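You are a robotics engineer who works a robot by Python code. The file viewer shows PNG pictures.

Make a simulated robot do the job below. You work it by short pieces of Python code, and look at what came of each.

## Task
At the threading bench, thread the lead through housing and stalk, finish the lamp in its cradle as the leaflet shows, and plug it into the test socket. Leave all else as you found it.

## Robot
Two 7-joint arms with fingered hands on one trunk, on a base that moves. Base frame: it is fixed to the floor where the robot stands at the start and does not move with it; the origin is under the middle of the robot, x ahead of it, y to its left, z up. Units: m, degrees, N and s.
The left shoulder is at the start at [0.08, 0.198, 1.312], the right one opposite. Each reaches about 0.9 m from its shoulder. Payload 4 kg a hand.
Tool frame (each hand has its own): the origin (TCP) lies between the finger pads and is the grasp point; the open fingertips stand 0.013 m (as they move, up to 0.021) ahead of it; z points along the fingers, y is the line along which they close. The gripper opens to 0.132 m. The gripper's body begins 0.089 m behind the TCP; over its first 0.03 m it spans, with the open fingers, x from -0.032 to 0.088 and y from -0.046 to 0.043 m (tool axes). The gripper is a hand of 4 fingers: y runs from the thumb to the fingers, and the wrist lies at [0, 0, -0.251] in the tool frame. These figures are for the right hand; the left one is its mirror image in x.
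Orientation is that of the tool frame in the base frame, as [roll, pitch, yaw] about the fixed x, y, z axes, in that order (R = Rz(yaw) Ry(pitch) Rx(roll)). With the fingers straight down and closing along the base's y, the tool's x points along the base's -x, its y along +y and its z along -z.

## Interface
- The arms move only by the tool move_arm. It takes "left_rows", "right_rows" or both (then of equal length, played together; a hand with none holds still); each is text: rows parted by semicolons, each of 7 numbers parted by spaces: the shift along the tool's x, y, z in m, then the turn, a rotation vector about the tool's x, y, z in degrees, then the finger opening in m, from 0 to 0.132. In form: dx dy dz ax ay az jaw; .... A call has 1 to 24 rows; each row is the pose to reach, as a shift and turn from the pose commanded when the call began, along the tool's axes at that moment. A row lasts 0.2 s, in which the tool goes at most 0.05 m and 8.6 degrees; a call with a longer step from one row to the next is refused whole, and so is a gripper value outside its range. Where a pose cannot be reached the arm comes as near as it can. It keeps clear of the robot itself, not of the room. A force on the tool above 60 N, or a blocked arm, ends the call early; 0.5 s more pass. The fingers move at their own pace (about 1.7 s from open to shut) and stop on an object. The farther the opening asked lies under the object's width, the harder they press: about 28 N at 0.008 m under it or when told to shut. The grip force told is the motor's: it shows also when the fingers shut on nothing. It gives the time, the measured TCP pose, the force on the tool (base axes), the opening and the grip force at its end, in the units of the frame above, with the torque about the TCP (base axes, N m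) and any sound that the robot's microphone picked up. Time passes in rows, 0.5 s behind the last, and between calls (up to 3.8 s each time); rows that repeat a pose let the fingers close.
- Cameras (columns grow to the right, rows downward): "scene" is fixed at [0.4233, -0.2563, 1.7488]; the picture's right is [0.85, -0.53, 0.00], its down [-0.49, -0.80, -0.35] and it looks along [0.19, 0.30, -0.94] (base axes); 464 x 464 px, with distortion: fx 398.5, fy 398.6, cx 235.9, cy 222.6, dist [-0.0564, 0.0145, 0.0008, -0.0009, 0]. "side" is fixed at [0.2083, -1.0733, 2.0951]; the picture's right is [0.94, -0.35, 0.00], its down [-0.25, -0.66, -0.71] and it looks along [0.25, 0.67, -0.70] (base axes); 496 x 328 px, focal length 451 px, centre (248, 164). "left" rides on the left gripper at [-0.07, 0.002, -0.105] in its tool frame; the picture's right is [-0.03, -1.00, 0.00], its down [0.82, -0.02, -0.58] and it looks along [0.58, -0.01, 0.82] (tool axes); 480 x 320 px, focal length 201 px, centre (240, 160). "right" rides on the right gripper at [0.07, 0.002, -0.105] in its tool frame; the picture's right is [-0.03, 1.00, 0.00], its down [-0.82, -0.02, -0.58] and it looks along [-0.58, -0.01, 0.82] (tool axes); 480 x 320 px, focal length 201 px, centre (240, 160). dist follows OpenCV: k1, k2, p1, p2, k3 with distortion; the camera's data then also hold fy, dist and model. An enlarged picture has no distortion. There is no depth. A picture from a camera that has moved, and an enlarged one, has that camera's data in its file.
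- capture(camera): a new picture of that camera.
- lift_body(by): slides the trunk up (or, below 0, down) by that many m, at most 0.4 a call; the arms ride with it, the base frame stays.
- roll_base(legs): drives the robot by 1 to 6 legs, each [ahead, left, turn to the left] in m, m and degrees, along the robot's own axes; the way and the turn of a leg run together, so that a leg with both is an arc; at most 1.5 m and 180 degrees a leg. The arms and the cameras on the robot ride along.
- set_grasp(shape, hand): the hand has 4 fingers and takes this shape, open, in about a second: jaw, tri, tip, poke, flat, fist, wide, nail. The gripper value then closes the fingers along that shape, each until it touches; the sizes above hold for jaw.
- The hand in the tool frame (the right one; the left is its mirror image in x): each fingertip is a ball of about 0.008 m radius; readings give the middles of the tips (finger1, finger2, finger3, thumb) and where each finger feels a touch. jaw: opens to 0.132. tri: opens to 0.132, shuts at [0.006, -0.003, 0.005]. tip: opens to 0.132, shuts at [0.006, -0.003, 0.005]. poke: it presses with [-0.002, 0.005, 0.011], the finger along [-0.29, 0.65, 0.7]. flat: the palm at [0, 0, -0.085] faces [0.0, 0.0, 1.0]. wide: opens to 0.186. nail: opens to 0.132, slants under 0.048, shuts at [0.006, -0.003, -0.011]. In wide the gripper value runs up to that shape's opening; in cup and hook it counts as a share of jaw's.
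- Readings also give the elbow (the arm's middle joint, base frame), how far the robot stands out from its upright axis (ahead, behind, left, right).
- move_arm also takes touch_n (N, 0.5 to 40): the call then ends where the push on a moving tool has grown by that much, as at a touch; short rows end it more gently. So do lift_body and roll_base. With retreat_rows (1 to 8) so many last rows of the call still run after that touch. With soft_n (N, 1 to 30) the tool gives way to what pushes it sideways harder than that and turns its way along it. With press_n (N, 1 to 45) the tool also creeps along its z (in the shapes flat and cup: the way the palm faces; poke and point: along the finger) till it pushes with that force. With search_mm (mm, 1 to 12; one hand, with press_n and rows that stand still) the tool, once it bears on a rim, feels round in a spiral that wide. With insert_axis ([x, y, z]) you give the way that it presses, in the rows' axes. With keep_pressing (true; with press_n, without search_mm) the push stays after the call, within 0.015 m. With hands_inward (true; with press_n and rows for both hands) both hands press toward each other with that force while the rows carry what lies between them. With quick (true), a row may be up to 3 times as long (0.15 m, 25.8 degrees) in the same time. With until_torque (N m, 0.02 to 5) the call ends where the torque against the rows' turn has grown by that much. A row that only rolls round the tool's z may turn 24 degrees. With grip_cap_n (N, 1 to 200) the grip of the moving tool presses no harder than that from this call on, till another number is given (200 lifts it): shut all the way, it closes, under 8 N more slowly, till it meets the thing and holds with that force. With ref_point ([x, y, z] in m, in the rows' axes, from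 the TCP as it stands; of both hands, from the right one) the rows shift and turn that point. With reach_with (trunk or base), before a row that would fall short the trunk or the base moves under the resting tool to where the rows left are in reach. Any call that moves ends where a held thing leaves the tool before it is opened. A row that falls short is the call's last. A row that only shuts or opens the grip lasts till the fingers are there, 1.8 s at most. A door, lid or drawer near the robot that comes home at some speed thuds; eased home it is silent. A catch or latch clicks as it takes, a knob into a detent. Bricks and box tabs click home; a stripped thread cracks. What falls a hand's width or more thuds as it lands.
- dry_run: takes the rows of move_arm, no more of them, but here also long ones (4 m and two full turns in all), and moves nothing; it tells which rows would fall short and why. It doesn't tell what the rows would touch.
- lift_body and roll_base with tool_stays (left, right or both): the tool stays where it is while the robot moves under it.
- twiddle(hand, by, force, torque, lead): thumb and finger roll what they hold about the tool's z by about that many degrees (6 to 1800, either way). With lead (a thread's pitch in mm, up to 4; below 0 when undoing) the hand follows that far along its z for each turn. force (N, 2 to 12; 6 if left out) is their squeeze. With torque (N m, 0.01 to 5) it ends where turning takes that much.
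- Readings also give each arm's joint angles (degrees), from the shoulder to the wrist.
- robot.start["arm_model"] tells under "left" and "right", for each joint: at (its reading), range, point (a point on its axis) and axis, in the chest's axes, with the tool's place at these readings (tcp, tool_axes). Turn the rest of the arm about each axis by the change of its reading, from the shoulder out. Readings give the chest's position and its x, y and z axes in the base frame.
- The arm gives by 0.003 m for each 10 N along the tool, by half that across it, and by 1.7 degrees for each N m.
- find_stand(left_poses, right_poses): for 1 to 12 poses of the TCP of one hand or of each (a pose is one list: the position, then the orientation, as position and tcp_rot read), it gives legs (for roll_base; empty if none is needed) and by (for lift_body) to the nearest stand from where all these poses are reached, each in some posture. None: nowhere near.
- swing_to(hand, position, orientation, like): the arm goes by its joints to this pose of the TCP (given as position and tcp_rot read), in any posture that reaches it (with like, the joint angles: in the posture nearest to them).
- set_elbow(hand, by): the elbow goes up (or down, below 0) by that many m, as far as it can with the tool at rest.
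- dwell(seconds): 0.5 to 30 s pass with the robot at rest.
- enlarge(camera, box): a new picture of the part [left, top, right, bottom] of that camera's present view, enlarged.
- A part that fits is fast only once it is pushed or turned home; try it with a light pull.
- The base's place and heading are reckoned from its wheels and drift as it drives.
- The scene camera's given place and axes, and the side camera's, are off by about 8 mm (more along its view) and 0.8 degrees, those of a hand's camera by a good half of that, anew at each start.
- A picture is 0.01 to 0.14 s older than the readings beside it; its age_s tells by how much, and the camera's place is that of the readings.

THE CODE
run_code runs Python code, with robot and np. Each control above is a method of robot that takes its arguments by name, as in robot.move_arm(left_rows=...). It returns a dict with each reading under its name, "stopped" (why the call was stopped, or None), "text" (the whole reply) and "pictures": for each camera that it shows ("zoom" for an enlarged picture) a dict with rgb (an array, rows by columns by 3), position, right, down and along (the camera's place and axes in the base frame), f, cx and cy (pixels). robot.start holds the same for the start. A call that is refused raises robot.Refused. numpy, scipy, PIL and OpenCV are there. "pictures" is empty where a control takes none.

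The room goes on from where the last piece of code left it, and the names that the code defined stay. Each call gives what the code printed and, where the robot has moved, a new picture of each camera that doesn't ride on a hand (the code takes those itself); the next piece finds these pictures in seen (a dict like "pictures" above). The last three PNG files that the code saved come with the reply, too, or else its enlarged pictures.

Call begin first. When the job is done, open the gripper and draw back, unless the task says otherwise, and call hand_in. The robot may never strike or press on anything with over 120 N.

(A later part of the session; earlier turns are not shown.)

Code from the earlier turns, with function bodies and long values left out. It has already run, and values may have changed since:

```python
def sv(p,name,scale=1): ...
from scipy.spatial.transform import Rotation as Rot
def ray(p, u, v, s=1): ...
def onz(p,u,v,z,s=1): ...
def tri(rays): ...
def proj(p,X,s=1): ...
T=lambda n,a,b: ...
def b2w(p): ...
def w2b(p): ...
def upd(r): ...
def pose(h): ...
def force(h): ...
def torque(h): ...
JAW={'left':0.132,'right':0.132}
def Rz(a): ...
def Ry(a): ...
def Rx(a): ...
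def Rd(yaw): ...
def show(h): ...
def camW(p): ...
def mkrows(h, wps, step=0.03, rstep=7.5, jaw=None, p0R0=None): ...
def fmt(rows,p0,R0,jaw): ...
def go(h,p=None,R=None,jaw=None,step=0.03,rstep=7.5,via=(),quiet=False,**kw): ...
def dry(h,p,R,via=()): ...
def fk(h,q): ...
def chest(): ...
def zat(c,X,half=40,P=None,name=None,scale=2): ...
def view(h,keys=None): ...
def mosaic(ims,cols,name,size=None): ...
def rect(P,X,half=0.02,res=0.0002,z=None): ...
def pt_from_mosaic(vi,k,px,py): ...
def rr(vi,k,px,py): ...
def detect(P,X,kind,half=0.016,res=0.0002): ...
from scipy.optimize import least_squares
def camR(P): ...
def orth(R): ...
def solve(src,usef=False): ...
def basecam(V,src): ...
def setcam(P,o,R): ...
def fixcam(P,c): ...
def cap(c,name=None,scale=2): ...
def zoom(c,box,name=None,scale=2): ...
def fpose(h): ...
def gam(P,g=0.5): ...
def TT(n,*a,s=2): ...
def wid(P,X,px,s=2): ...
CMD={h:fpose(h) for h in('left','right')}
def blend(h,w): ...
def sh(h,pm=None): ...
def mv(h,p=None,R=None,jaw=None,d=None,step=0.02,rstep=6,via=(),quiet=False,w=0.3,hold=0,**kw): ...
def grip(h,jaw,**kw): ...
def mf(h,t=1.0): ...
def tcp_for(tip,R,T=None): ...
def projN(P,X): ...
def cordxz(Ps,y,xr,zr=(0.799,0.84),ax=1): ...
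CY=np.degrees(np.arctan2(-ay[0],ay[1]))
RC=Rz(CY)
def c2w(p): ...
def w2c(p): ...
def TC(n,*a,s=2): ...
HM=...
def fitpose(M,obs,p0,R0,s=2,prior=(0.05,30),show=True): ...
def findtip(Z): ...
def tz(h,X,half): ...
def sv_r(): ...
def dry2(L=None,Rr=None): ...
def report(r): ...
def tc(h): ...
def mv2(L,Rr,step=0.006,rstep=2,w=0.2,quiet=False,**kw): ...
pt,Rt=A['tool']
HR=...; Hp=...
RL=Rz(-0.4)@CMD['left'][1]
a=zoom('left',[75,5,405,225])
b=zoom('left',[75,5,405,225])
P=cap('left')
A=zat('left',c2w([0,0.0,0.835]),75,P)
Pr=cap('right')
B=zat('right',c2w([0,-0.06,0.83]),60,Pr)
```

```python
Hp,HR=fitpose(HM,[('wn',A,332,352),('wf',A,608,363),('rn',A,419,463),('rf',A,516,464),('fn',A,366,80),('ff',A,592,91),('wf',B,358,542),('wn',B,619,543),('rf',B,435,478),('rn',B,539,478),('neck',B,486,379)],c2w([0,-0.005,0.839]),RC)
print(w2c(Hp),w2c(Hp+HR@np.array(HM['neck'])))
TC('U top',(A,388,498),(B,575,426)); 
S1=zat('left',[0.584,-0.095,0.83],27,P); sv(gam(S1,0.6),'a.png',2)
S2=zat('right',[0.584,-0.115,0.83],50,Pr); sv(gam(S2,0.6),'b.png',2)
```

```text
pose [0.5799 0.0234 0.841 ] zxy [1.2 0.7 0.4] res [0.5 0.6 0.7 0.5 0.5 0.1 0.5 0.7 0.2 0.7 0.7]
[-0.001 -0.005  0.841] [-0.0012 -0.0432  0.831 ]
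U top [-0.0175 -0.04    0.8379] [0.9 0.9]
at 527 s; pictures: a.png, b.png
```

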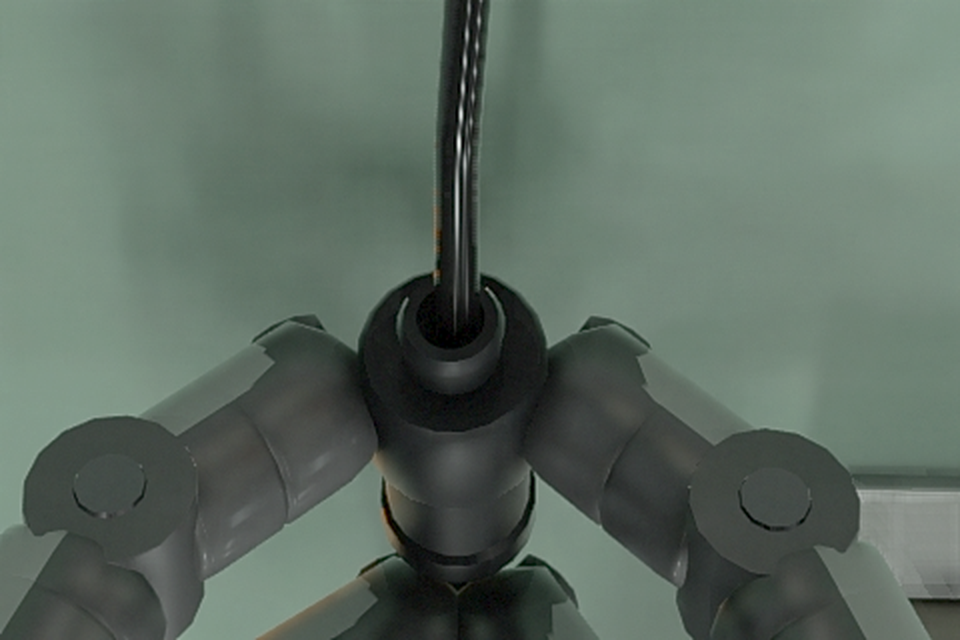

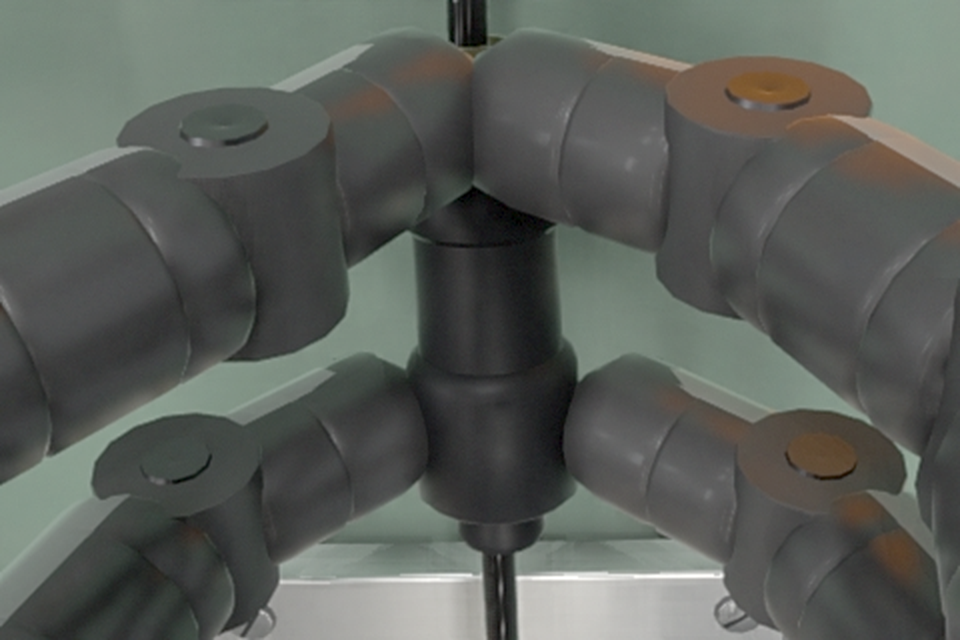

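```python
def fitstalk(obs,p0,d0,s=2):
    th=np.linspace(0,2*np.pi,720)
    def frame(x):
        R=Rz(x[3])@Rx(x[4]); return p0+x[:3]*1e-3,R@np.array([0,-1.,0]),R[:,0],R[:,2]
    def res(x):
        p,d,e1,e2=frame(x); out=[]
        for P,u,v,sa,r in obs:
            o,dr=ray(P,u,v,s)
            if r==0: out+=list(np.cross(p+d*sa*1e-3-o,dr)*1000); continue
            C=p+d*sa*1e-3+1e-3*r*(np.outer(np.cos(th),e1)+np.outer(np.sin(th),e2))
            dist=np.linalg.norm(np.cross(C-o,dr),axis=1); out.append(dist.min()*1000)
        return np.array(out)
    q=least_squares(res,np.r_[0,0,0,d0],diff_step=None,x_scale=1,method='trf',jac='3-point'); p,d,_,_=frame(q.x)
    print('mouth',p,'yaw,pitch',q.x[3:].round(1),'res',np.abs(q.fun).round(1)); return p,d,q.x[3:]
m0=TT('m',(S1,451,315),(S2,500,523))
obs=[(S1,451,315,0,0),(S1,453,352,6.3,0),(S1,458,565,38.3,7.75),(S1,458,583,43.6,8.5),(S2,492,376,23.8,7.75),(S2,485,245,38.3,8.5),(S2,497,522,7,9.5),(S2,500,553,1.2,5.1),(S2,483,36,56.4,4.4),(S2,407,378,22.5,9.5),(S2,578,380,22.5,9.5)]
sp,sd,sang=fitstalk(obs,m0,[1.5,12])
pt,Rt=Pr['tool']; SPT=Rt.T@(sp-pt); SDT=Rt.T@sd; print(SPT,SDT)
```

```text
m [ 0.5812 -0.0896  0.8345] [0.6 0.6]
mouth [ 0.5806 -0.0884  0.8358] yaw,pitch [ 3.8 11.4] res [0.2 0.  0.  0.3 0.  0.  0.5 0.4 0.3 0.1 0.8 0.1 0.4 0.6 0.7]
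[-0.0337  0.0023  0.0055] [ 0.9796 -0.0436  0.196 ]
at 527 s; pictures: none, as the robot has not moved
```

```python
mv('left',[0.55,0.08,0.90],Rd(100),step=0.015,quiet=True)
mv('left',[0.47,0.10,0.875],Rd(135),jaw=0.132,step=0.015)
NM=Hp+HR@np.array(HM['neck']); AX=RC@np.array([0,1.,0])
Rs=Rz(CY)@Rx(-11.4)@Rz(-3.8)@Rt
def stalk_to(gap,off=(0,0,0),**kw): return mv('right',NM-gap*AX+np.array(off)-Rs@SPT,Rs,**kw)
CMD['right']=Pr['tool']
stalk_to(0.045,off=(0,0,0.002),step=0.003,rstep=1.5,w=0); tc('right')
stalk_to(0.012,step=0.003,w=0); tc('right')
Pl=cap('left'); A=zat('left',NM-0.02*AX,27,Pl); sv(gam(A,0.6),'a.png',2)
Pr=cap('right'); B=zat('right',NM-0.02*AX,50,Pr); sv(gam(B,0.6),'b.png',2)
```

```text
left p [0.4699 0.0997 0.8747] z [ 0.002  0.    -1.   ] x [ 0.707 -0.707  0.001] gap 0.1319 gf 0.1 F [ 0.1 -0.3  0.2] q [-14, -4, 33, 77, 129, 135, 8]
right p [ 0.583  -0.0908  0.845 ] z [ 0.007 -0.194 -0.981] x [-0.021 -0.981  0.193] gap 0.0067 gf 7.6 F [ 0.4 -0.8  0.6] q [-17, 23, 27, 37, 133, 110, -17]
right touch [None, [-0.0183, 0.0097, 0.0072], [-0.0182, -0.0068, 0.0083], None] 
   tips [[0.0186, 0.0062, 0.0027], [-0.0182, 0.0153, 0.0056], [-0.0184, -0.0133, 0.0053], [0.0195, -0.0065, 0.0025]] gf 7.6
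right p [ 0.5827 -0.0596  0.8437] z [ 0.007 -0.193 -0.981] x [-0.02  -0.981  0.193] gap 0.0067 gf 7.2 F [-0.9  0.2  0.3] q [-20, 27, 24, 35, 134, 109, -13]
right touch [None, [-0.0186, 0.0099, 0.0063], [-0.0191, -0.007, 0.0085], None] 
   tips [[0.0186, 0.0062, 0.0027], [-0.0182, 0.0153, 0.0056], [-0.0184, -0.0133, 0.0053], [0.0195, -0.0065, 0.0025]] gf 7.2
at 544 s; pictures: scene, side, a.png, b.png
```

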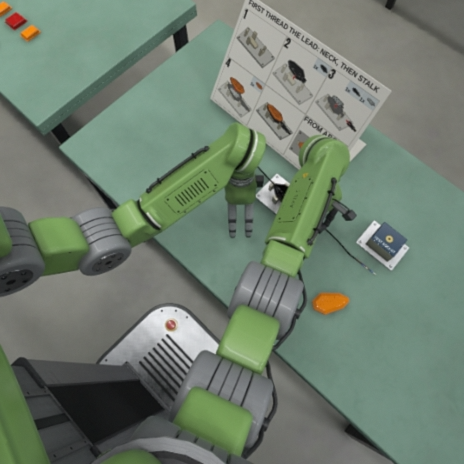

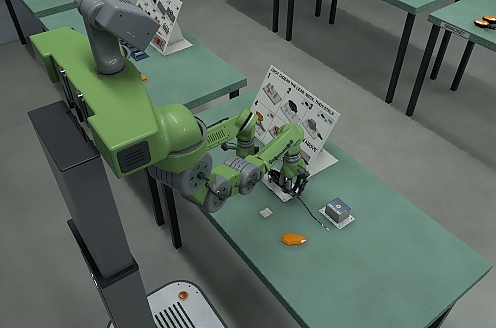

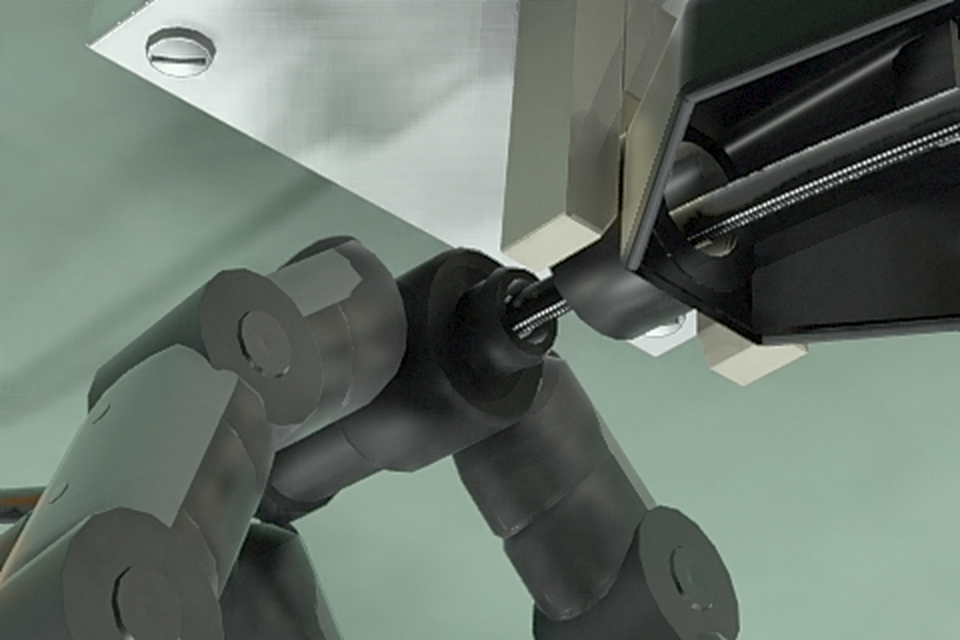

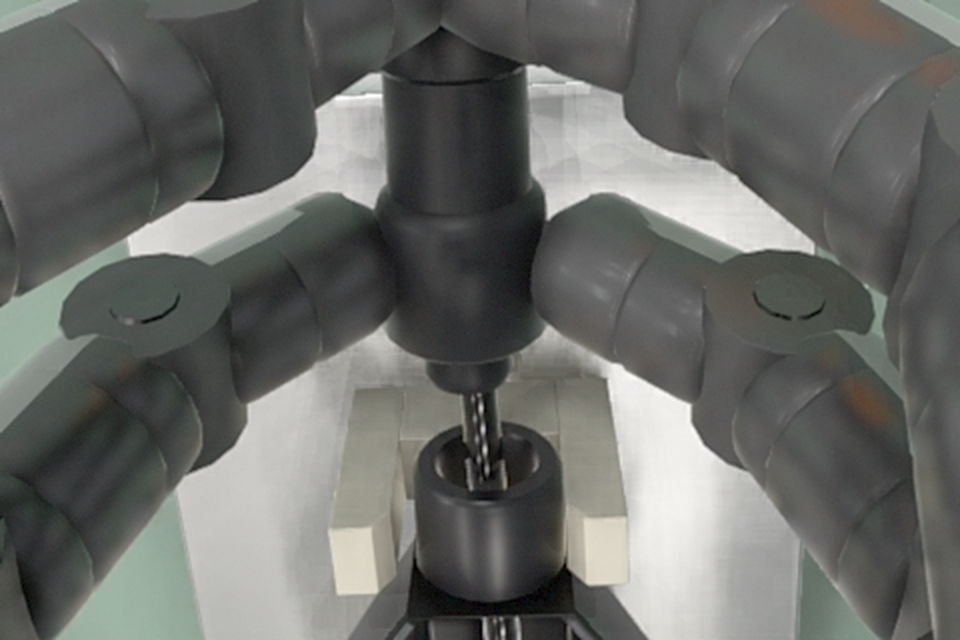

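```python
obs=[(A,531,312,0,0),(A,487,336,6.3,0),(B,469,395,1.2,5.1),(B,466,365,7,9.5),(B,459,215,23.8,7.75),(B,455,84,38.3,8.5),(B,375,215,22.5,9.5),(B,546,205,22.5,9.5),(B,426,366,1.2,5.1),(B,510,364,1.2,5.1),(A,345,432,23.8,9.0),(A,380,466,23.8,9.0)]
sp,sd,sang=fitstalk(obs,NM-0.012*AX,[1.5,0])
obs=[(B,486,462,0,0),(A,551,271,-0.5,8.85),(A,570,305,-0.5,8.85),(A,600,331,-0.5,8.85),(A,628,340,-0.5,8.85),(B,492,600,-14.7,8.85),(B,417,550,-14.7,8.85),(B,566,545,-14.7,8.85),(A,690,205,-16.2,0)]
nm,nd,nang=fitstalk(obs[:-1],NM,[1.5,0])
print('rel',RC.T@(sp-nm), w2c(nm))
```

```text
mouth [ 0.582  -0.0275  0.832 ] yaw,pitch [0.7 2. ] res [0.1 0.2 0.3 0.6 0.  0.7 0.1 0.3 0.  0.4 0.2 0.1 0.3 0.4 0.4 0.3]
mouth [ 0.5806 -0.0164  0.8318] yaw,pitch [  0.7 -10. ] res [0.3 0.1 0.  0.2 0.3 0.  0.4 0.1 0.6 0.3]
rel [ 0.0011 -0.0112  0.0002] [-0.0012 -0.0448  0.8318]
at 544 s; pictures: none, as the robot has not moved
```

```python
mv('right',d=np.array([-0.0011,0,-0.0004])+0.010*AX,step=0.002,w=0); tc('right')
Pl=cap('left'); A=zat('left',NM-0.012*AX,27,Pl); sv(gam(A,0.5),'a.png',1.5)
Pr=cap('right'); B=zat('right',NM-0.008*AX,30,Pr); sv(gam(B,0.5),'b.png',1.5)
```

```text
right p [ 0.5818 -0.0486  0.8433] z [ 0.007 -0.193 -0.981] x [-0.021 -0.981  0.192] gap 0.0067 gf 6.7 F [ 0.4 -0.  -1.1] q [-21, 28, 23, 34, 134, 109, -12]
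right touch [None, [-0.0188, 0.0094, 0.007], [-0.0193, -0.0077, 0.0079], None] 
   tips [[0.0186, 0.0062, 0.0027], [-0.0182, 0.0153, 0.0056], [-0.0184, -0.0133, 0.0053], [0.0195, -0.0065, 0.0025]] gf 6.7
at 551 s; pictures: scene, side, a.png, b.png
```

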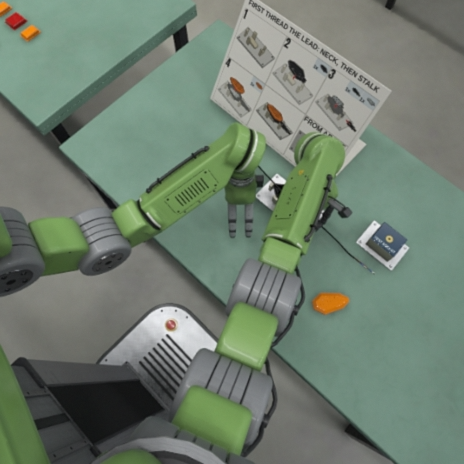

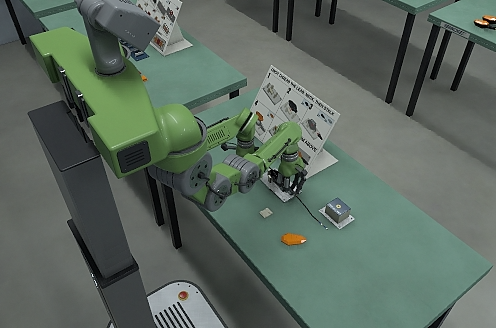

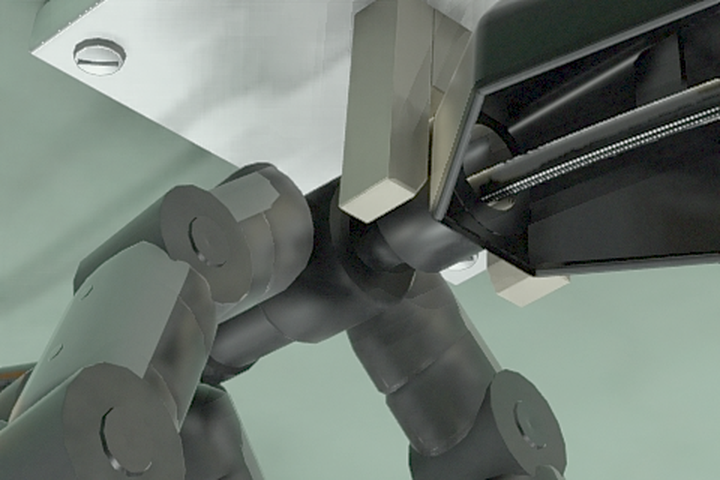

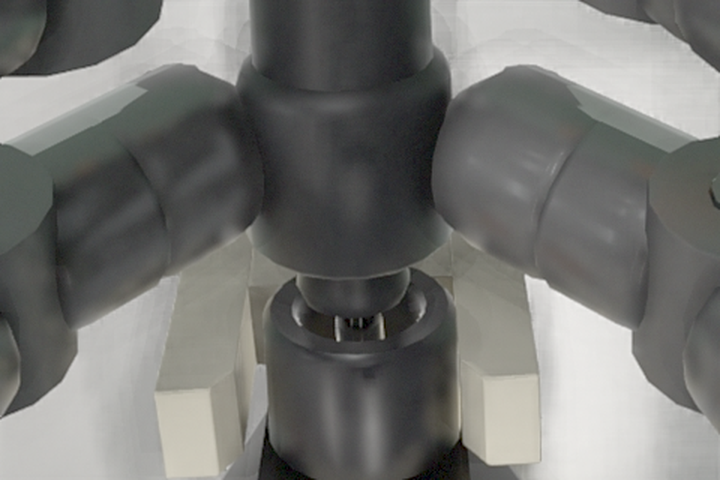

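```python
mv('right',d=[-0.0004,0,0],w=0,quiet=True)
r=mv('right',d=0.005*AX,step=0.001,w=0,touch_n=4); tc('right')
b0=zat('right',NM-0.008*AX,30)
r=mv('right',d=0.006*AX,step=0.001,w=0,touch_n=4); tc('right')
Pl=cap('left'); A=zat('left',NM-0.012*AX,27,Pl)
Pr=cap('right'); B=zat('right',NM-0.008*AX,30,Pr)
mosaic([gam(b0,0.5),gam(B,0.5),gam(A,0.5)],3,'a.png')
```

```text
right p [ 0.5814 -0.0445  0.8437] z [ 0.008 -0.193 -0.981] x [-0.021 -0.981  0.193] gap 0.0067 gf 7.6 F [0.3 0.3 0.8] q [-21, 28, 23, 34, 134, 109, -11]
right touch [None, [-0.0193, 0.0099, 0.0071], [-0.0188, -0.0073, 0.008], None] 
   tips [[0.0186, 0.0062, 0.0027], [-0.0182, 0.0153, 0.0056], [-0.0184, -0.0133, 0.0053], [0.0195, -0.0065, 0.0025]] gf 7.6
right p [ 0.5811 -0.0394  0.8428] z [ 0.007 -0.194 -0.981] x [-0.02  -0.981  0.194] gap 0.0067 gf 6.8 F [ 0.  -0.6  0. ] q [-22, 29, 22, 34, 134, 108, -10]
right touch [None, [-0.0185, 0.0096, 0.0072], [-0.0189, -0.007, 0.0079], None] 
   tips [[0.0186, 0.0062, 0.0027], [-0.0182, 0.0153, 0.0056], [-0.0184, -0.0133, 0.0053], [0.0195, -0.0065, 0.0025]] gf 6.8
at 562 s; pictures: scene, side, a.png
```

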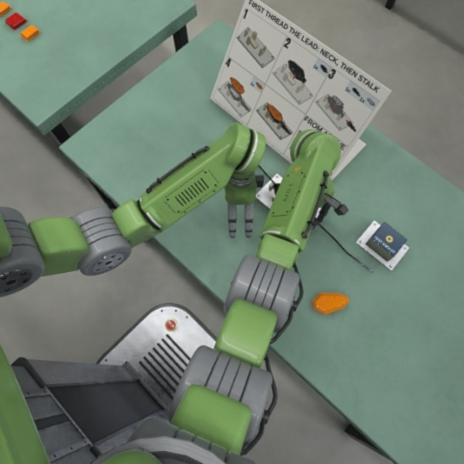

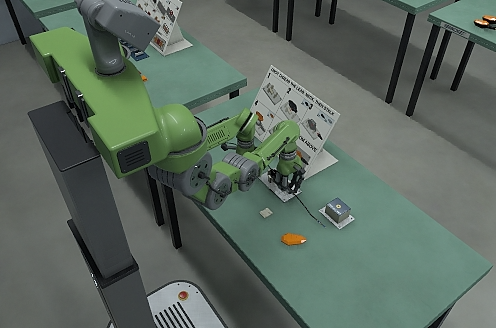

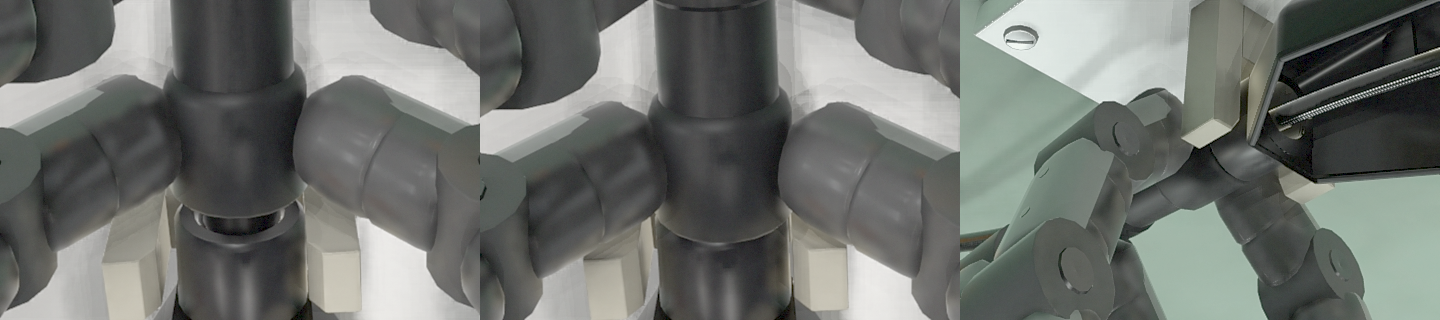

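```python
r=mv('right',d=0.006*AX,step=0.001,w=0,touch_n=8); tc('right')
print(mf('right'))
Pl=cap('left'); A=zat('left',NM-0.012*AX,27,Pl)
Pr=cap('right'); B=zat('right',NM-0.008*AX,40,Pr)
mosaic([gam(B,0.5),gam(A,0.5)],2,'a.png',(720,480))
```

```text
STOPPED: stopped in row 6 (right hand): the force on the tool changed by as much as was asked; the commanded pose now l
  > heard: snap
right p [ 0.5819 -0.0367  0.8434] z [ 0.007 -0.198 -0.98 ] x [-0.022 -0.98   0.197] gap 0.0067 gf 7.1 F [-0.2 -4.3 -0.2] q [-22, 30, 21, 33, 134, 108, -10]
right touch [None, [-0.0194, 0.0123, 0.0059], [-0.0188, -0.0062, 0.0077], None] 
   tips [[0.0186, 0.0062, 0.0027], [-0.0182, 0.0153, 0.0056], [-0.018, -0.0125, 0.0067], [0.0195, -0.0065, 0.0025]] gf 7.1
[ 0.0377 -4.0729  0.09  ]
at 570 s; pictures: scene, side, a.png
```

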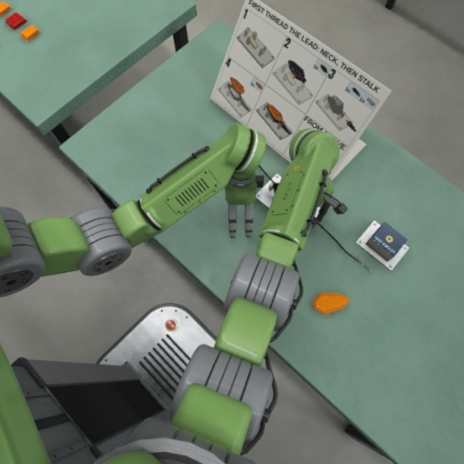

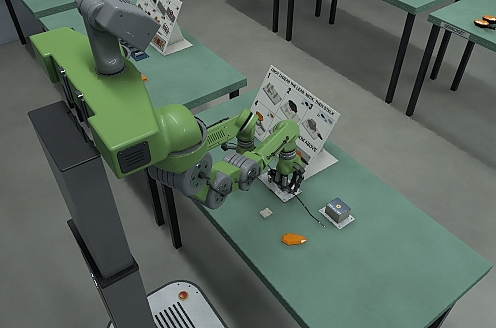

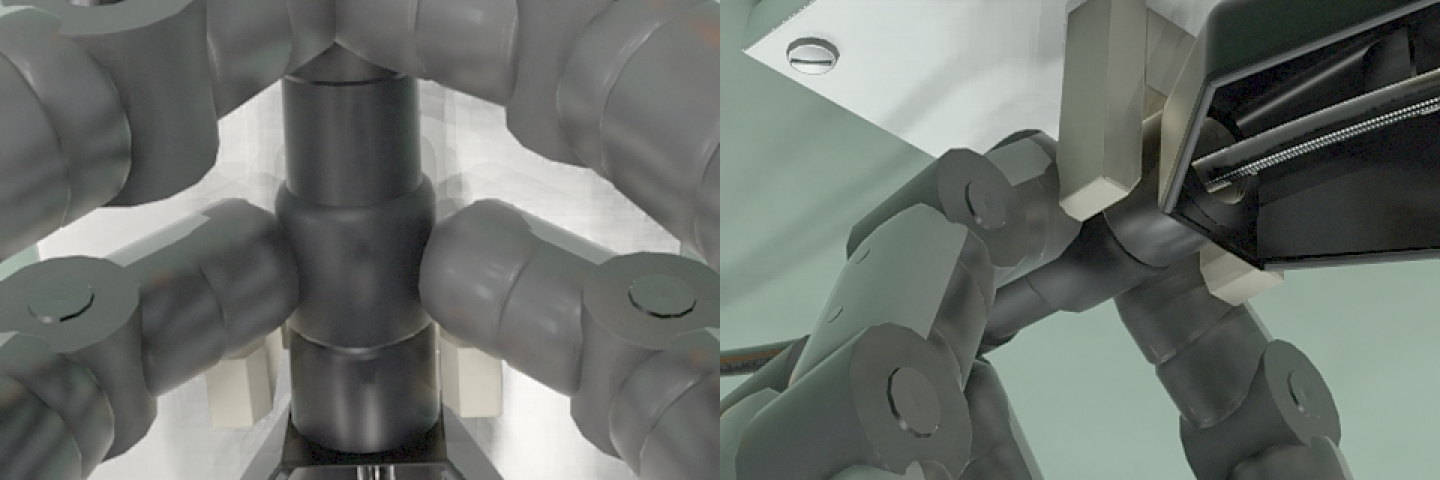

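```python
r=mv('right',d=-0.008*AX,step=0.001,w=0,touch_n=6); print(mf('right')); tc('right')
B=zat('right',NM-0.008*AX,40)
r=mv('right',d=0.002*AX,step=0.001,w=0); print(mf('right'))
grip('right',0.03,hold=3)
mv('right',d=[0,-0.01,0.05],step=0.006,quiet=True)
mv('right',[0.584,-0.11,0.89],Rd(90+CY),jaw=0.06,step=0.012,quiet=True)
Pr=cap('right'); B2=zat('right',NM,70,Pr)
mosaic([gam(B,0.5),gam(B2,0.5)],2,'a.png',(720,480))
mv('left',[0.45,0.33,0.90],Rd(110),step=0.02,quiet=True)
mv('right',[0.52,-0.33,0.92],Rd(90),step=0.02,quiet=True)
Sc=zoom('scene',[215,125,405,315],'b.png')
```

```text
right p [ 0.5818 -0.0424  0.8425] z [ 0.007 -0.195 -0.981] x [-0.022 -0.981  0.194] gap 0.0059 gf 4.8 F [0.3 3.3 0.8] q [-21, 29, 22, 34, 134, 109, -11]
[0.172  3.3355 0.83  ]
right touch [None, [-0.0185, 0.0111, 0.0079], [-0.0187, -0.0058, 0.0082], None] 
   tips [[0.0184, 0.0063, 0.0043], [-0.0182, 0.0153, 0.0056], [-0.0173, -0.0114, 0.0049], [0.019, -0.0062, 0.0043]] gf 5.1
right p [ 0.5813 -0.0422  0.8425] z [ 0.007 -0.196 -0.981] x [-0.023 -0.98   0.196] gap 0.0058 gf 4.9 F [-0.4  0.4  2.1] q [-22, 29, 22, 34, 134, 109, -11]
[ 0.0336 -0.0295  1.48  ]
right p [ 0.5815 -0.0421  0.8421] z [ 0.007 -0.196 -0.981] x [-0.022 -0.98   0.196] gap 0.0307 gf 0.1 F [-0.2 -0.5  0.7] q [-22, 29, 22, 34, 134, 108, -11]
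at 588 s; pictures: scene, side, a.png, b.png
```

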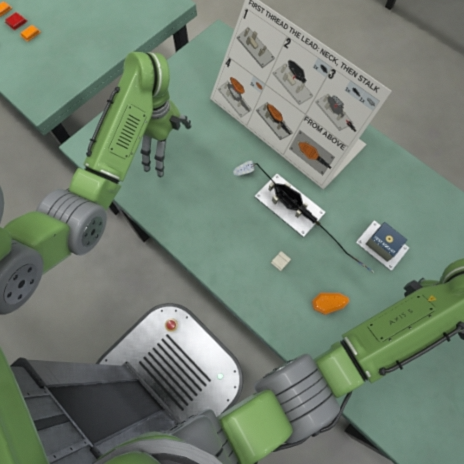

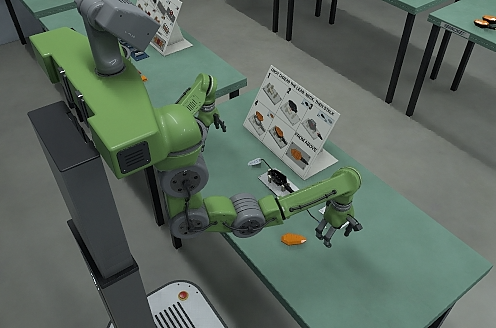

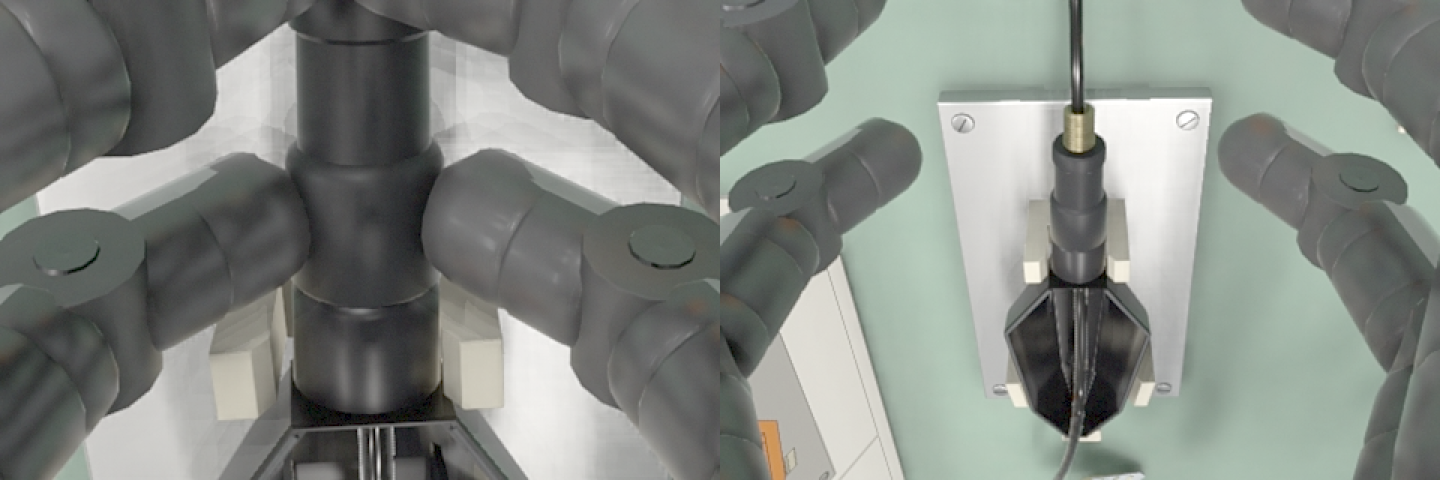

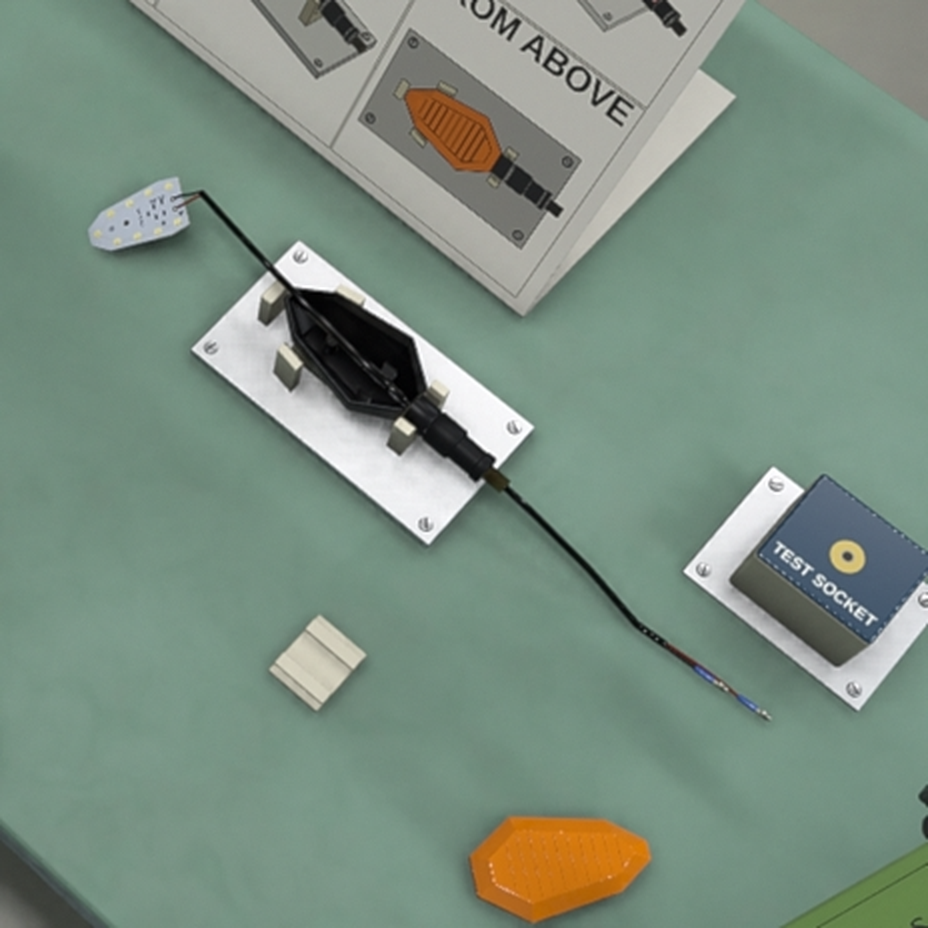

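```python
mv('left',[0.53,0.12,0.905],Rd(92),jaw=0.1,step=0.02,quiet=True)
Pb=cap('left'); Zb=zat('left',[0.57,0.15,0.83],90,Pb)
mv('left',[0.60,0.12,0.905],step=0.015,quiet=True)
Pa=cap('left'); Za=zat('left',[0.57,0.15,0.83],90,Pa)
sv(gam(Za,0.7),'a.png',1.5); sv(gam(Zb,0.7),'b.png',1.5)
for y in np.arange(0.115,0.165,0.005): print(*cordxz([Za,Zb],y,(0.56,0.60),(0.82,0.86)))
```

```text
[0.56   0.115  0.8254] 0.31948757
[0.5894 0.12   0.833 ] 0.29931715
[0.589  0.125  0.8356] 0.31246734
[0.5902 0.13   0.834 ] 0.41578078
[0.591  0.135  0.8342] 0.44861835
[0.5922 0.14   0.8326] 0.4563847
[0.5934 0.145  0.831 ] 0.4561543
[0.5944 0.15   0.8304] 0.45395225
[0.5958 0.155  0.8286] 0.43906873
[0.5972 0.16   0.8266] 0.43441212
at 593 s; pictures: scene, side, a.png, b.png
```

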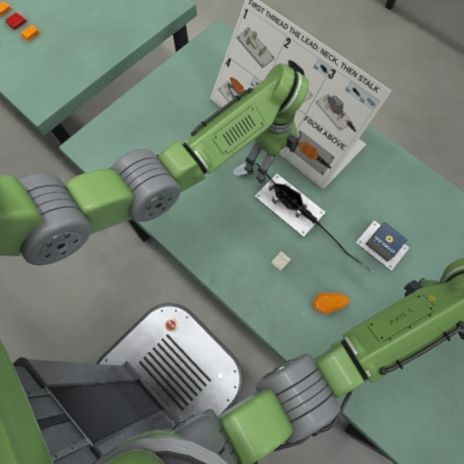

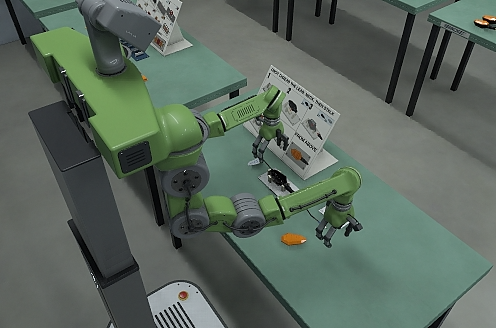

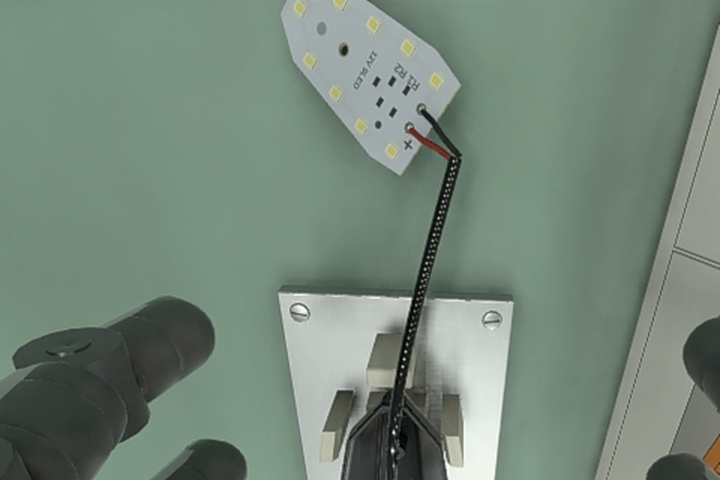

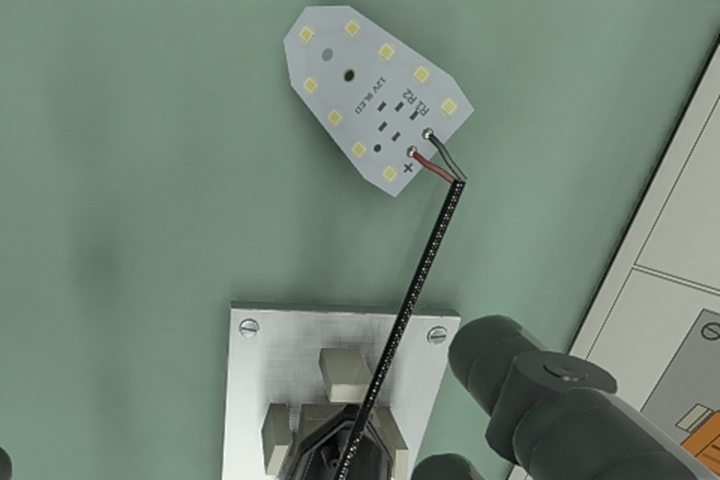

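```python
BM={'rn':[-0.01475,0,0],'rf':[0.01475,0,0],'wn':[-0.0168,0.011,0],'wf':[0.0168,0.011,0],'fn':[-0.0122,0.0468,0],'ff':[0.0122,0.0468,0],'tn':[-0.00505,0.0567,0],'tf':[0.00505,0.0567,0],'hole':[0,0.0344,0]}
Bp,BR=fitpose(BM,[('rn',Za,400,175),('rf',Za,461,85),('wn',Za,371,157),('wf',Za,439,56),('hole',Za,343,49),('fn',Za,292,56),('tn',Za,281,13),('rn',Zb,395,197),('rf',Zb,474,110),('wn',Zb,365,181),('wf',Zb,453,78),('hole',Zb,349,75),('fn',Zb,290,83),('ff',Zb,350,6),('tn',Zb,284,39),('tf',Zb,307,7)],np.array([0.59,0.17,0.82]),Rz(35)@Rx(-20),s=1.5,prior=(0.05,90))
for k in BM: print(k,Bp+BR@np.array(BM[k]))
X=TT('hinge',(Za,455,158),(Zb,459,182),s=1.5); print(BR.T@(X-Bp))
```

```text
pose [0.5895 0.1682 0.8208] zxy [ 55.5 -21.1   2.5] res [0.1 0.4 0.5 1.  0.3 0.8 0.6 0.1 0.6 0.9 0.4 0.4 0.8 0.1 0.2 0.4]
rn [0.581  0.1562 0.8215]
rf [0.5981 0.1803 0.8202]
wn [0.5714 0.1604 0.8176]
wf [0.5908 0.1877 0.8162]
fn [0.5465 0.1831 0.8045]
ff [0.5606 0.2029 0.8035]
tn [0.543  0.1941 0.8007]
tf [0.5489 0.2023 0.8003]
hole [0.5631 0.1864 0.8085]
hinge [0.5975 0.1627 0.8267] [0.1 0.1]
[-0.0001 -0.0111  0.0019]
at 593 s; pictures: none, as the robot has not moved
```

```python
Ga=np.array([0.5876,0.117,0.8372]); Gb=np.array([0.5948,0.151,0.8299]); dv=(Ga-Gb)/np.linalg.norm(Ga-Gb)
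yaw=np.degrees(np.arctan2(dv[0],-dv[1])); pit=-np.degrees(np.arcsin(dv[2])); print(yaw,pit)
R7=Rz(yaw)@Rx(pit)@Rd(90); GP=np.array([0,0,0.009]); p7=tcp_for((Ga+Gb)/2,R7,GP)
mv('left',p7+[0,0,0.035],R7,jaw=0.014,step=0.012,quiet=True,w=0.5)
mv('left',p7,R7,step=0.005)
P=cap('left'); a=zoom('left',[90,0,390,200])
grip('left',0.0,hold=8,grip_cap_n=15,quiet=True); tc('left')
mv('left',p7+[0.003,0.022,-0.004],R7,step=0.003,w=0,quiet=True); b=zoom('left',[90,0,390,200])
mv('left',p7+[0.004,0.048,-0.02],R7,step=0.003,w=0); c=zoom('left',[90,0,390,200])
mosaic([a,b,c],3,'a.png')
```

```text
-11.956584243149111 -11.862402659269867
left p [0.592  0.1359 0.8421] z [-0.043 -0.2   -0.979] x [-0.199 -0.958  0.204] gap 0.015 gf 0.0 F [ 0.1 -0.2  0.7] q [-1, 25, 19, 45, 154, 112, -46]
left touch None 
   tips [[-0.0176, 0.0064, 0.0063], [0.0188, 0.0083, 0.0071], [0.0176, -0.0068, 0.0073], [-0.0177, -0.0021, 0.0043]] gf 15.4
left p [0.5963 0.184  0.8229] z [-0.046 -0.2   -0.979] x [-0.207 -0.957  0.205] gap 0.0 gf 6.8 F [ 0.4 -1.1 -0.3] q [3, 29, 15, 40, 157, 107, -51]
at 605 s; pictures: scene, side, a.png
```

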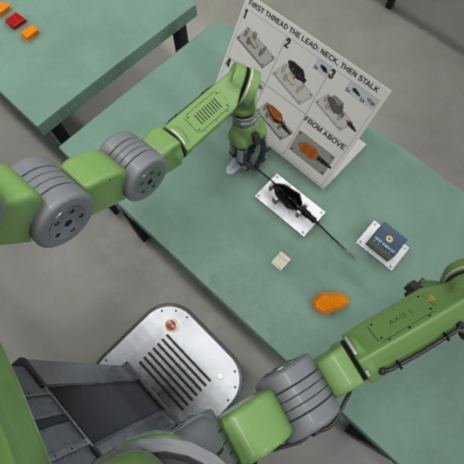

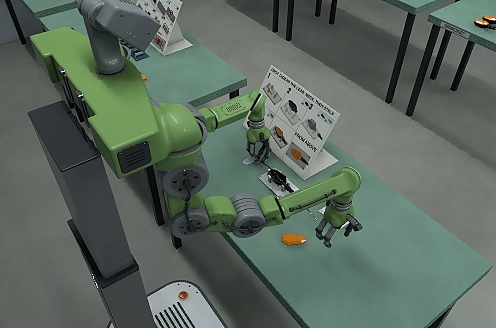

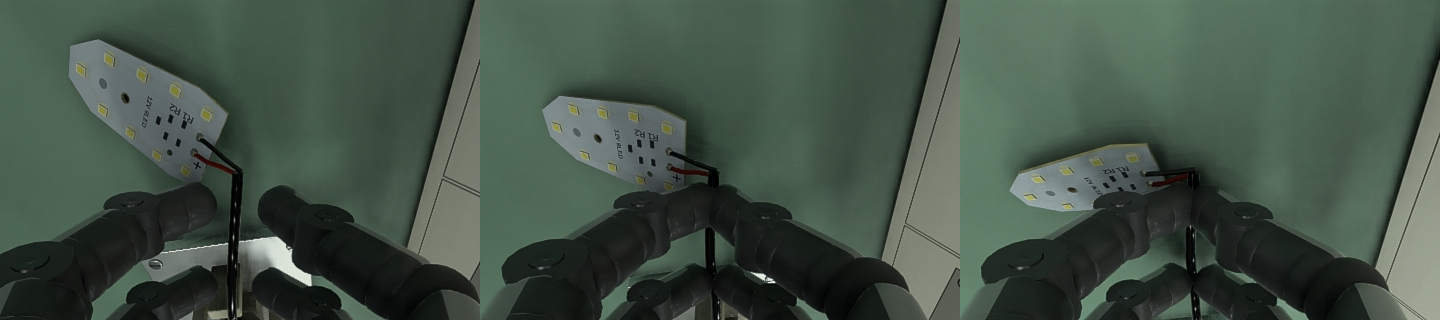

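```python
grip('left',0.012,hold=3,quiet=True)
mv('left',d=[0.002,0,0.05],step=0.008,quiet=True)
mv('left',[0.59,0.16,0.89],Rd(92),jaw=0.1,step=0.015,quiet=True)
Pa=cap('left'); Za=zat('left',[0.57,0.19,0.81],90,Pa)
mv('left',[0.52,0.16,0.89],step=0.015,quiet=True)
Pb=cap('left'); Zb=zat('left',[0.57,0.19,0.81],90,Pb)
sv(gam(Za,0.7),'a.png',1.5); sv(gam(Zb,0.7),'b.png',1.5)
```

```text
at 611 s; pictures: scene, side, a.png, b.png
```

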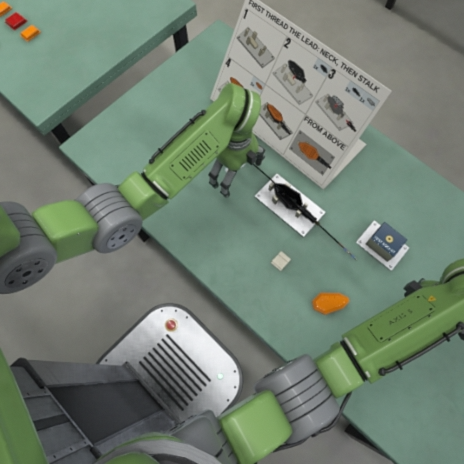

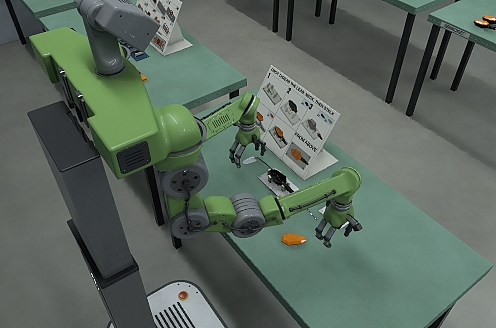

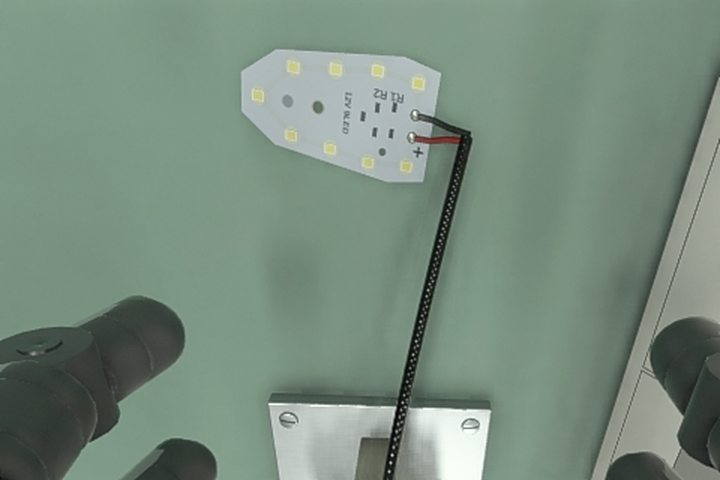

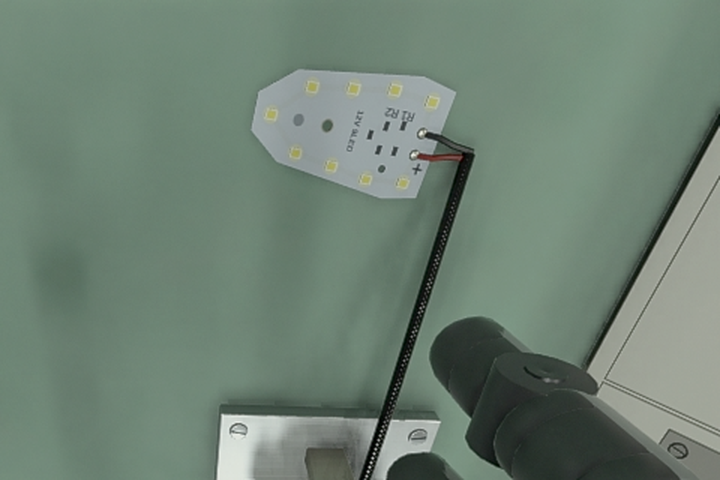

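```python
Bp,BR=fitpose(BM,[('rn',Za,423,182),('rf',Za,441,72),('wn',Za,385,180),('wf',Za,406,57),('hole',Za,318,107),('fn',Za,276,144),('ff',Za,278,49),('tn',Za,242,111),('tf',Za,241,71),('rn',Zb,415,198),('rf',Zb,457,93),('wn',Zb,379,197),('wf',Zb,426,77),('hole',Zb,327,126),('fn',Zb,277,162),('ff',Zb,299,69),('tn',Zb,251,130),('tf',Zb,259,92)],np.array([0.585,0.21,0.802]),Rz(82),s=1.5,prior=(0.05,90))
byaw=Rot.from_matrix(BR).as_euler('ZXY',degrees=True)[0]
ctr=Bp+BR@np.array([0,0.026,0]); print(ctr)
R8=Rd(90+byaw)
mv('left',[ctr[0],ctr[1],0.885],R8,step=0.015,quiet=True)
r=upd(robot.set_grasp(shape='nail',hand='left')); JAW['left']=0.132
grip('left',0.044,hold=3,quiet=True); tc('left')
mv('left',[ctr[0],ctr[1],0.815],step=0.008,w=0.5)
P=cap('left'); A=zat('left',ctr,70,P); sv(gam(A,0.7),'a.png',2)
for k in('hole','rn','rf','tn'): print(k,proj(A,Bp+BR@np.array(BM[k]),2))
```

```text
pose [0.5908 0.2084 0.8013] zxy [83.4  1.4 -2.9] res [0.2 0.5 1.1 0.3 0.1 0.2 0.4 0.1 0.1 0.3 0.2 0.4 0.3 0.2 0.3 0.2 0.2 0.4]
[0.565  0.2114 0.8019]
left touch None 
   tips [[-0.0179, 0.0283, -0.0107], [0.0178, 0.0297, -0.0113], [0.0184, -0.0295, -0.0108], [-0.0177, -0.0292, -0.0108]] gf 0.1
left p [0.5636 0.2115 0.8152] z [-0.003  0.004 -1.   ] x [ 0.993 -0.117 -0.003] gap 0.0421 gf 0.0 F [-0.8  0.7 -0.3] q [1, 19, 13, 59, 142, 112, 44]
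hole [482.8049 268.0771]
rn [386.9196 446.8267]
rf [571.3647 457.8326]
tn [445.0614 110.5096]
at 620 s; pictures: scene, side, a.png
```

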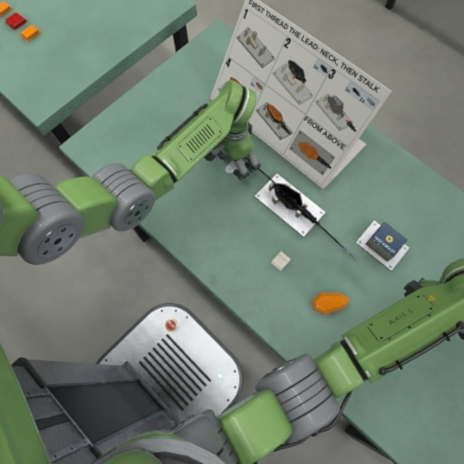

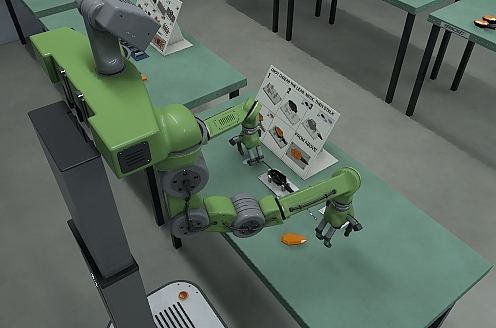

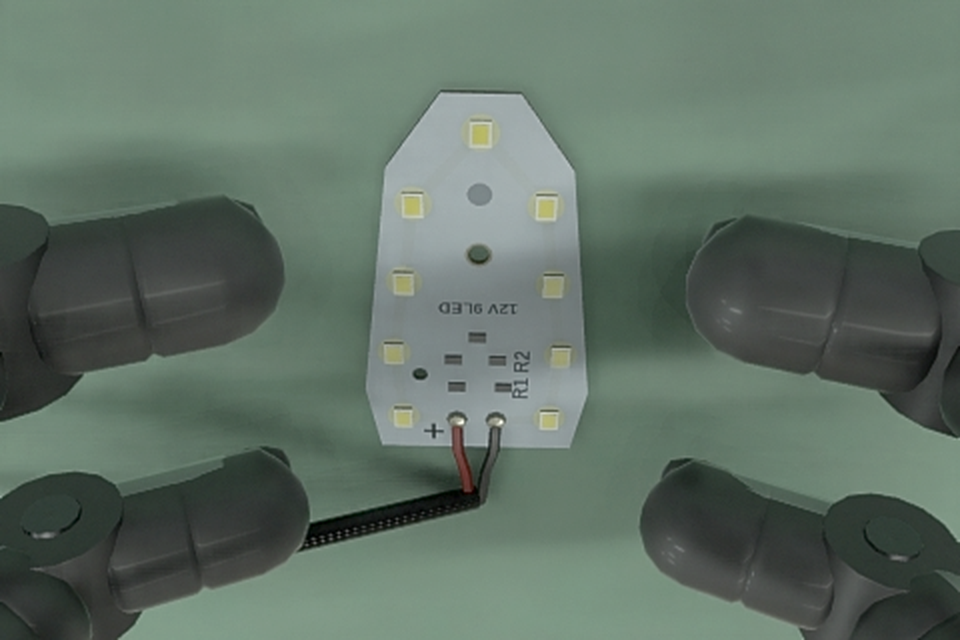

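```python
Bp,BR=fitpose(BM,[('rn',A,383,445),('rf',A,571,448),('wn',A,366,388),('wf',A,589,391),('hole',A,479,254),('fn',A,385,168),('ff',A,576,170),('tn',A,441,93),('tf',A,522,94)],np.array([0.59,0.208,0.8018]),Rz(83),prior=(0.05,[0.5,0.5,10]))
pt,Rt=A['tool']; print(Rt.T@(Bp-pt))
ctr=Bp+BR@np.array([0,0.0265,0]); byaw=Rot.from_matrix(BR).as_euler('ZXY',degrees=True)[0]
CMD['left']=(pt,Rt)
mv('left',[ctr[0],ctr[1],0.805],Rd(90+byaw),step=0.004,w=0)
r=mv('left',press_n=3,hold=5); tc('left')
a=zoom('left',[135,60,345,200])
r=mv('left',jaw=0.0,press_n=3,hold=10,grip_cap_n=5); tc('left')
b=zoom('left',[135,60,345,200])
mv('left',d=[0,0,0.012],step=0.006,w=0); tc('left')
c=zoom('left',[135,60,345,200])
mosaic([gam(a,0.7),gam(b,0.7),gam(c,0.7)],3,'a.png')
```

```text
pose [0.5886 0.2084 0.8021] zxy [83.8 -0.1  0.1] res [0.2 0.1 0.  0.2 0.  0.1 0.1 0.2 0.1]
[0.0252 0.0001 0.0129]
left p [0.5627 0.2105 0.8049] z [ 0. -0. -1.] x [ 0.994 -0.108  0.   ] gap 0.0421 gf 0.1 F [ 0.6 -0.4  0. ] q [1, 20, 12, 58, 144, 110, 46]
left p [0.5634 0.2103 0.7976] z [ 0.001  0.    -1.   ] x [ 0.994 -0.108  0.001] gap 0.0419 gf 0.1 F [0.5 0.2 0.7] q [1, 20, 11, 57, 145, 108, 47]
left touch [None, None, [0.0182, -0.0262, -0.0027], None] 
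   tips [[-0.0179, 0.0283, -0.0107], [0.0178, 0.0297, -0.0113], [0.0184, -0.0295, -0.0108], [-0.0177, -0.0292, -0.0108]] gf 0.1
left p [0.5637 0.2107 0.7974] z [ 0.002  0.    -1.   ] x [ 0.994 -0.109  0.002] gap 0.024 gf 4.7 F [ 0.4 -1.   2.8] q [1, 20, 10, 57, 145, 108, 47]
left touch [[-0.0139, 0.0131, -0.0021], [0.0159, 0.0165, -0.0035], [0.0174, -0.0173, -0.0033], [-0.0129, -0.0142, -0.0041]] 
   tips [[-0.0178, 0.016, -0.0117], [0.0179, 0.0208, -0.0104], [0.0186, -0.0224, -0.0111], [-0.0177, -0.0181, -0.0113]] gf 4.7
left p [0.5628 0.2104 0.808 ] z [ 0.002  0.001 -1.   ] x [ 0.994 -0.109  0.001] gap 0.024 gf 4.7 F [0.9 0.2 0.9] q [1, 19, 12, 59, 143, 111, 46]
left touch [[-0.0137, 0.0129, -0.0038], [0.0174, 0.0165, -0.0037], [0.0174, -0.017, -0.0033], [-0.0132, -0.0136, -0.0042]] 
   tips [[-0.0178, 0.016, -0.0117], [0.0179, 0.0208, -0.0104], [0.0186, -0.0224, -0.0111], [-0.0177, -0.0181, -0.0113]] gf 4.7
at 627 s; pictures: scene, side, a.png
```

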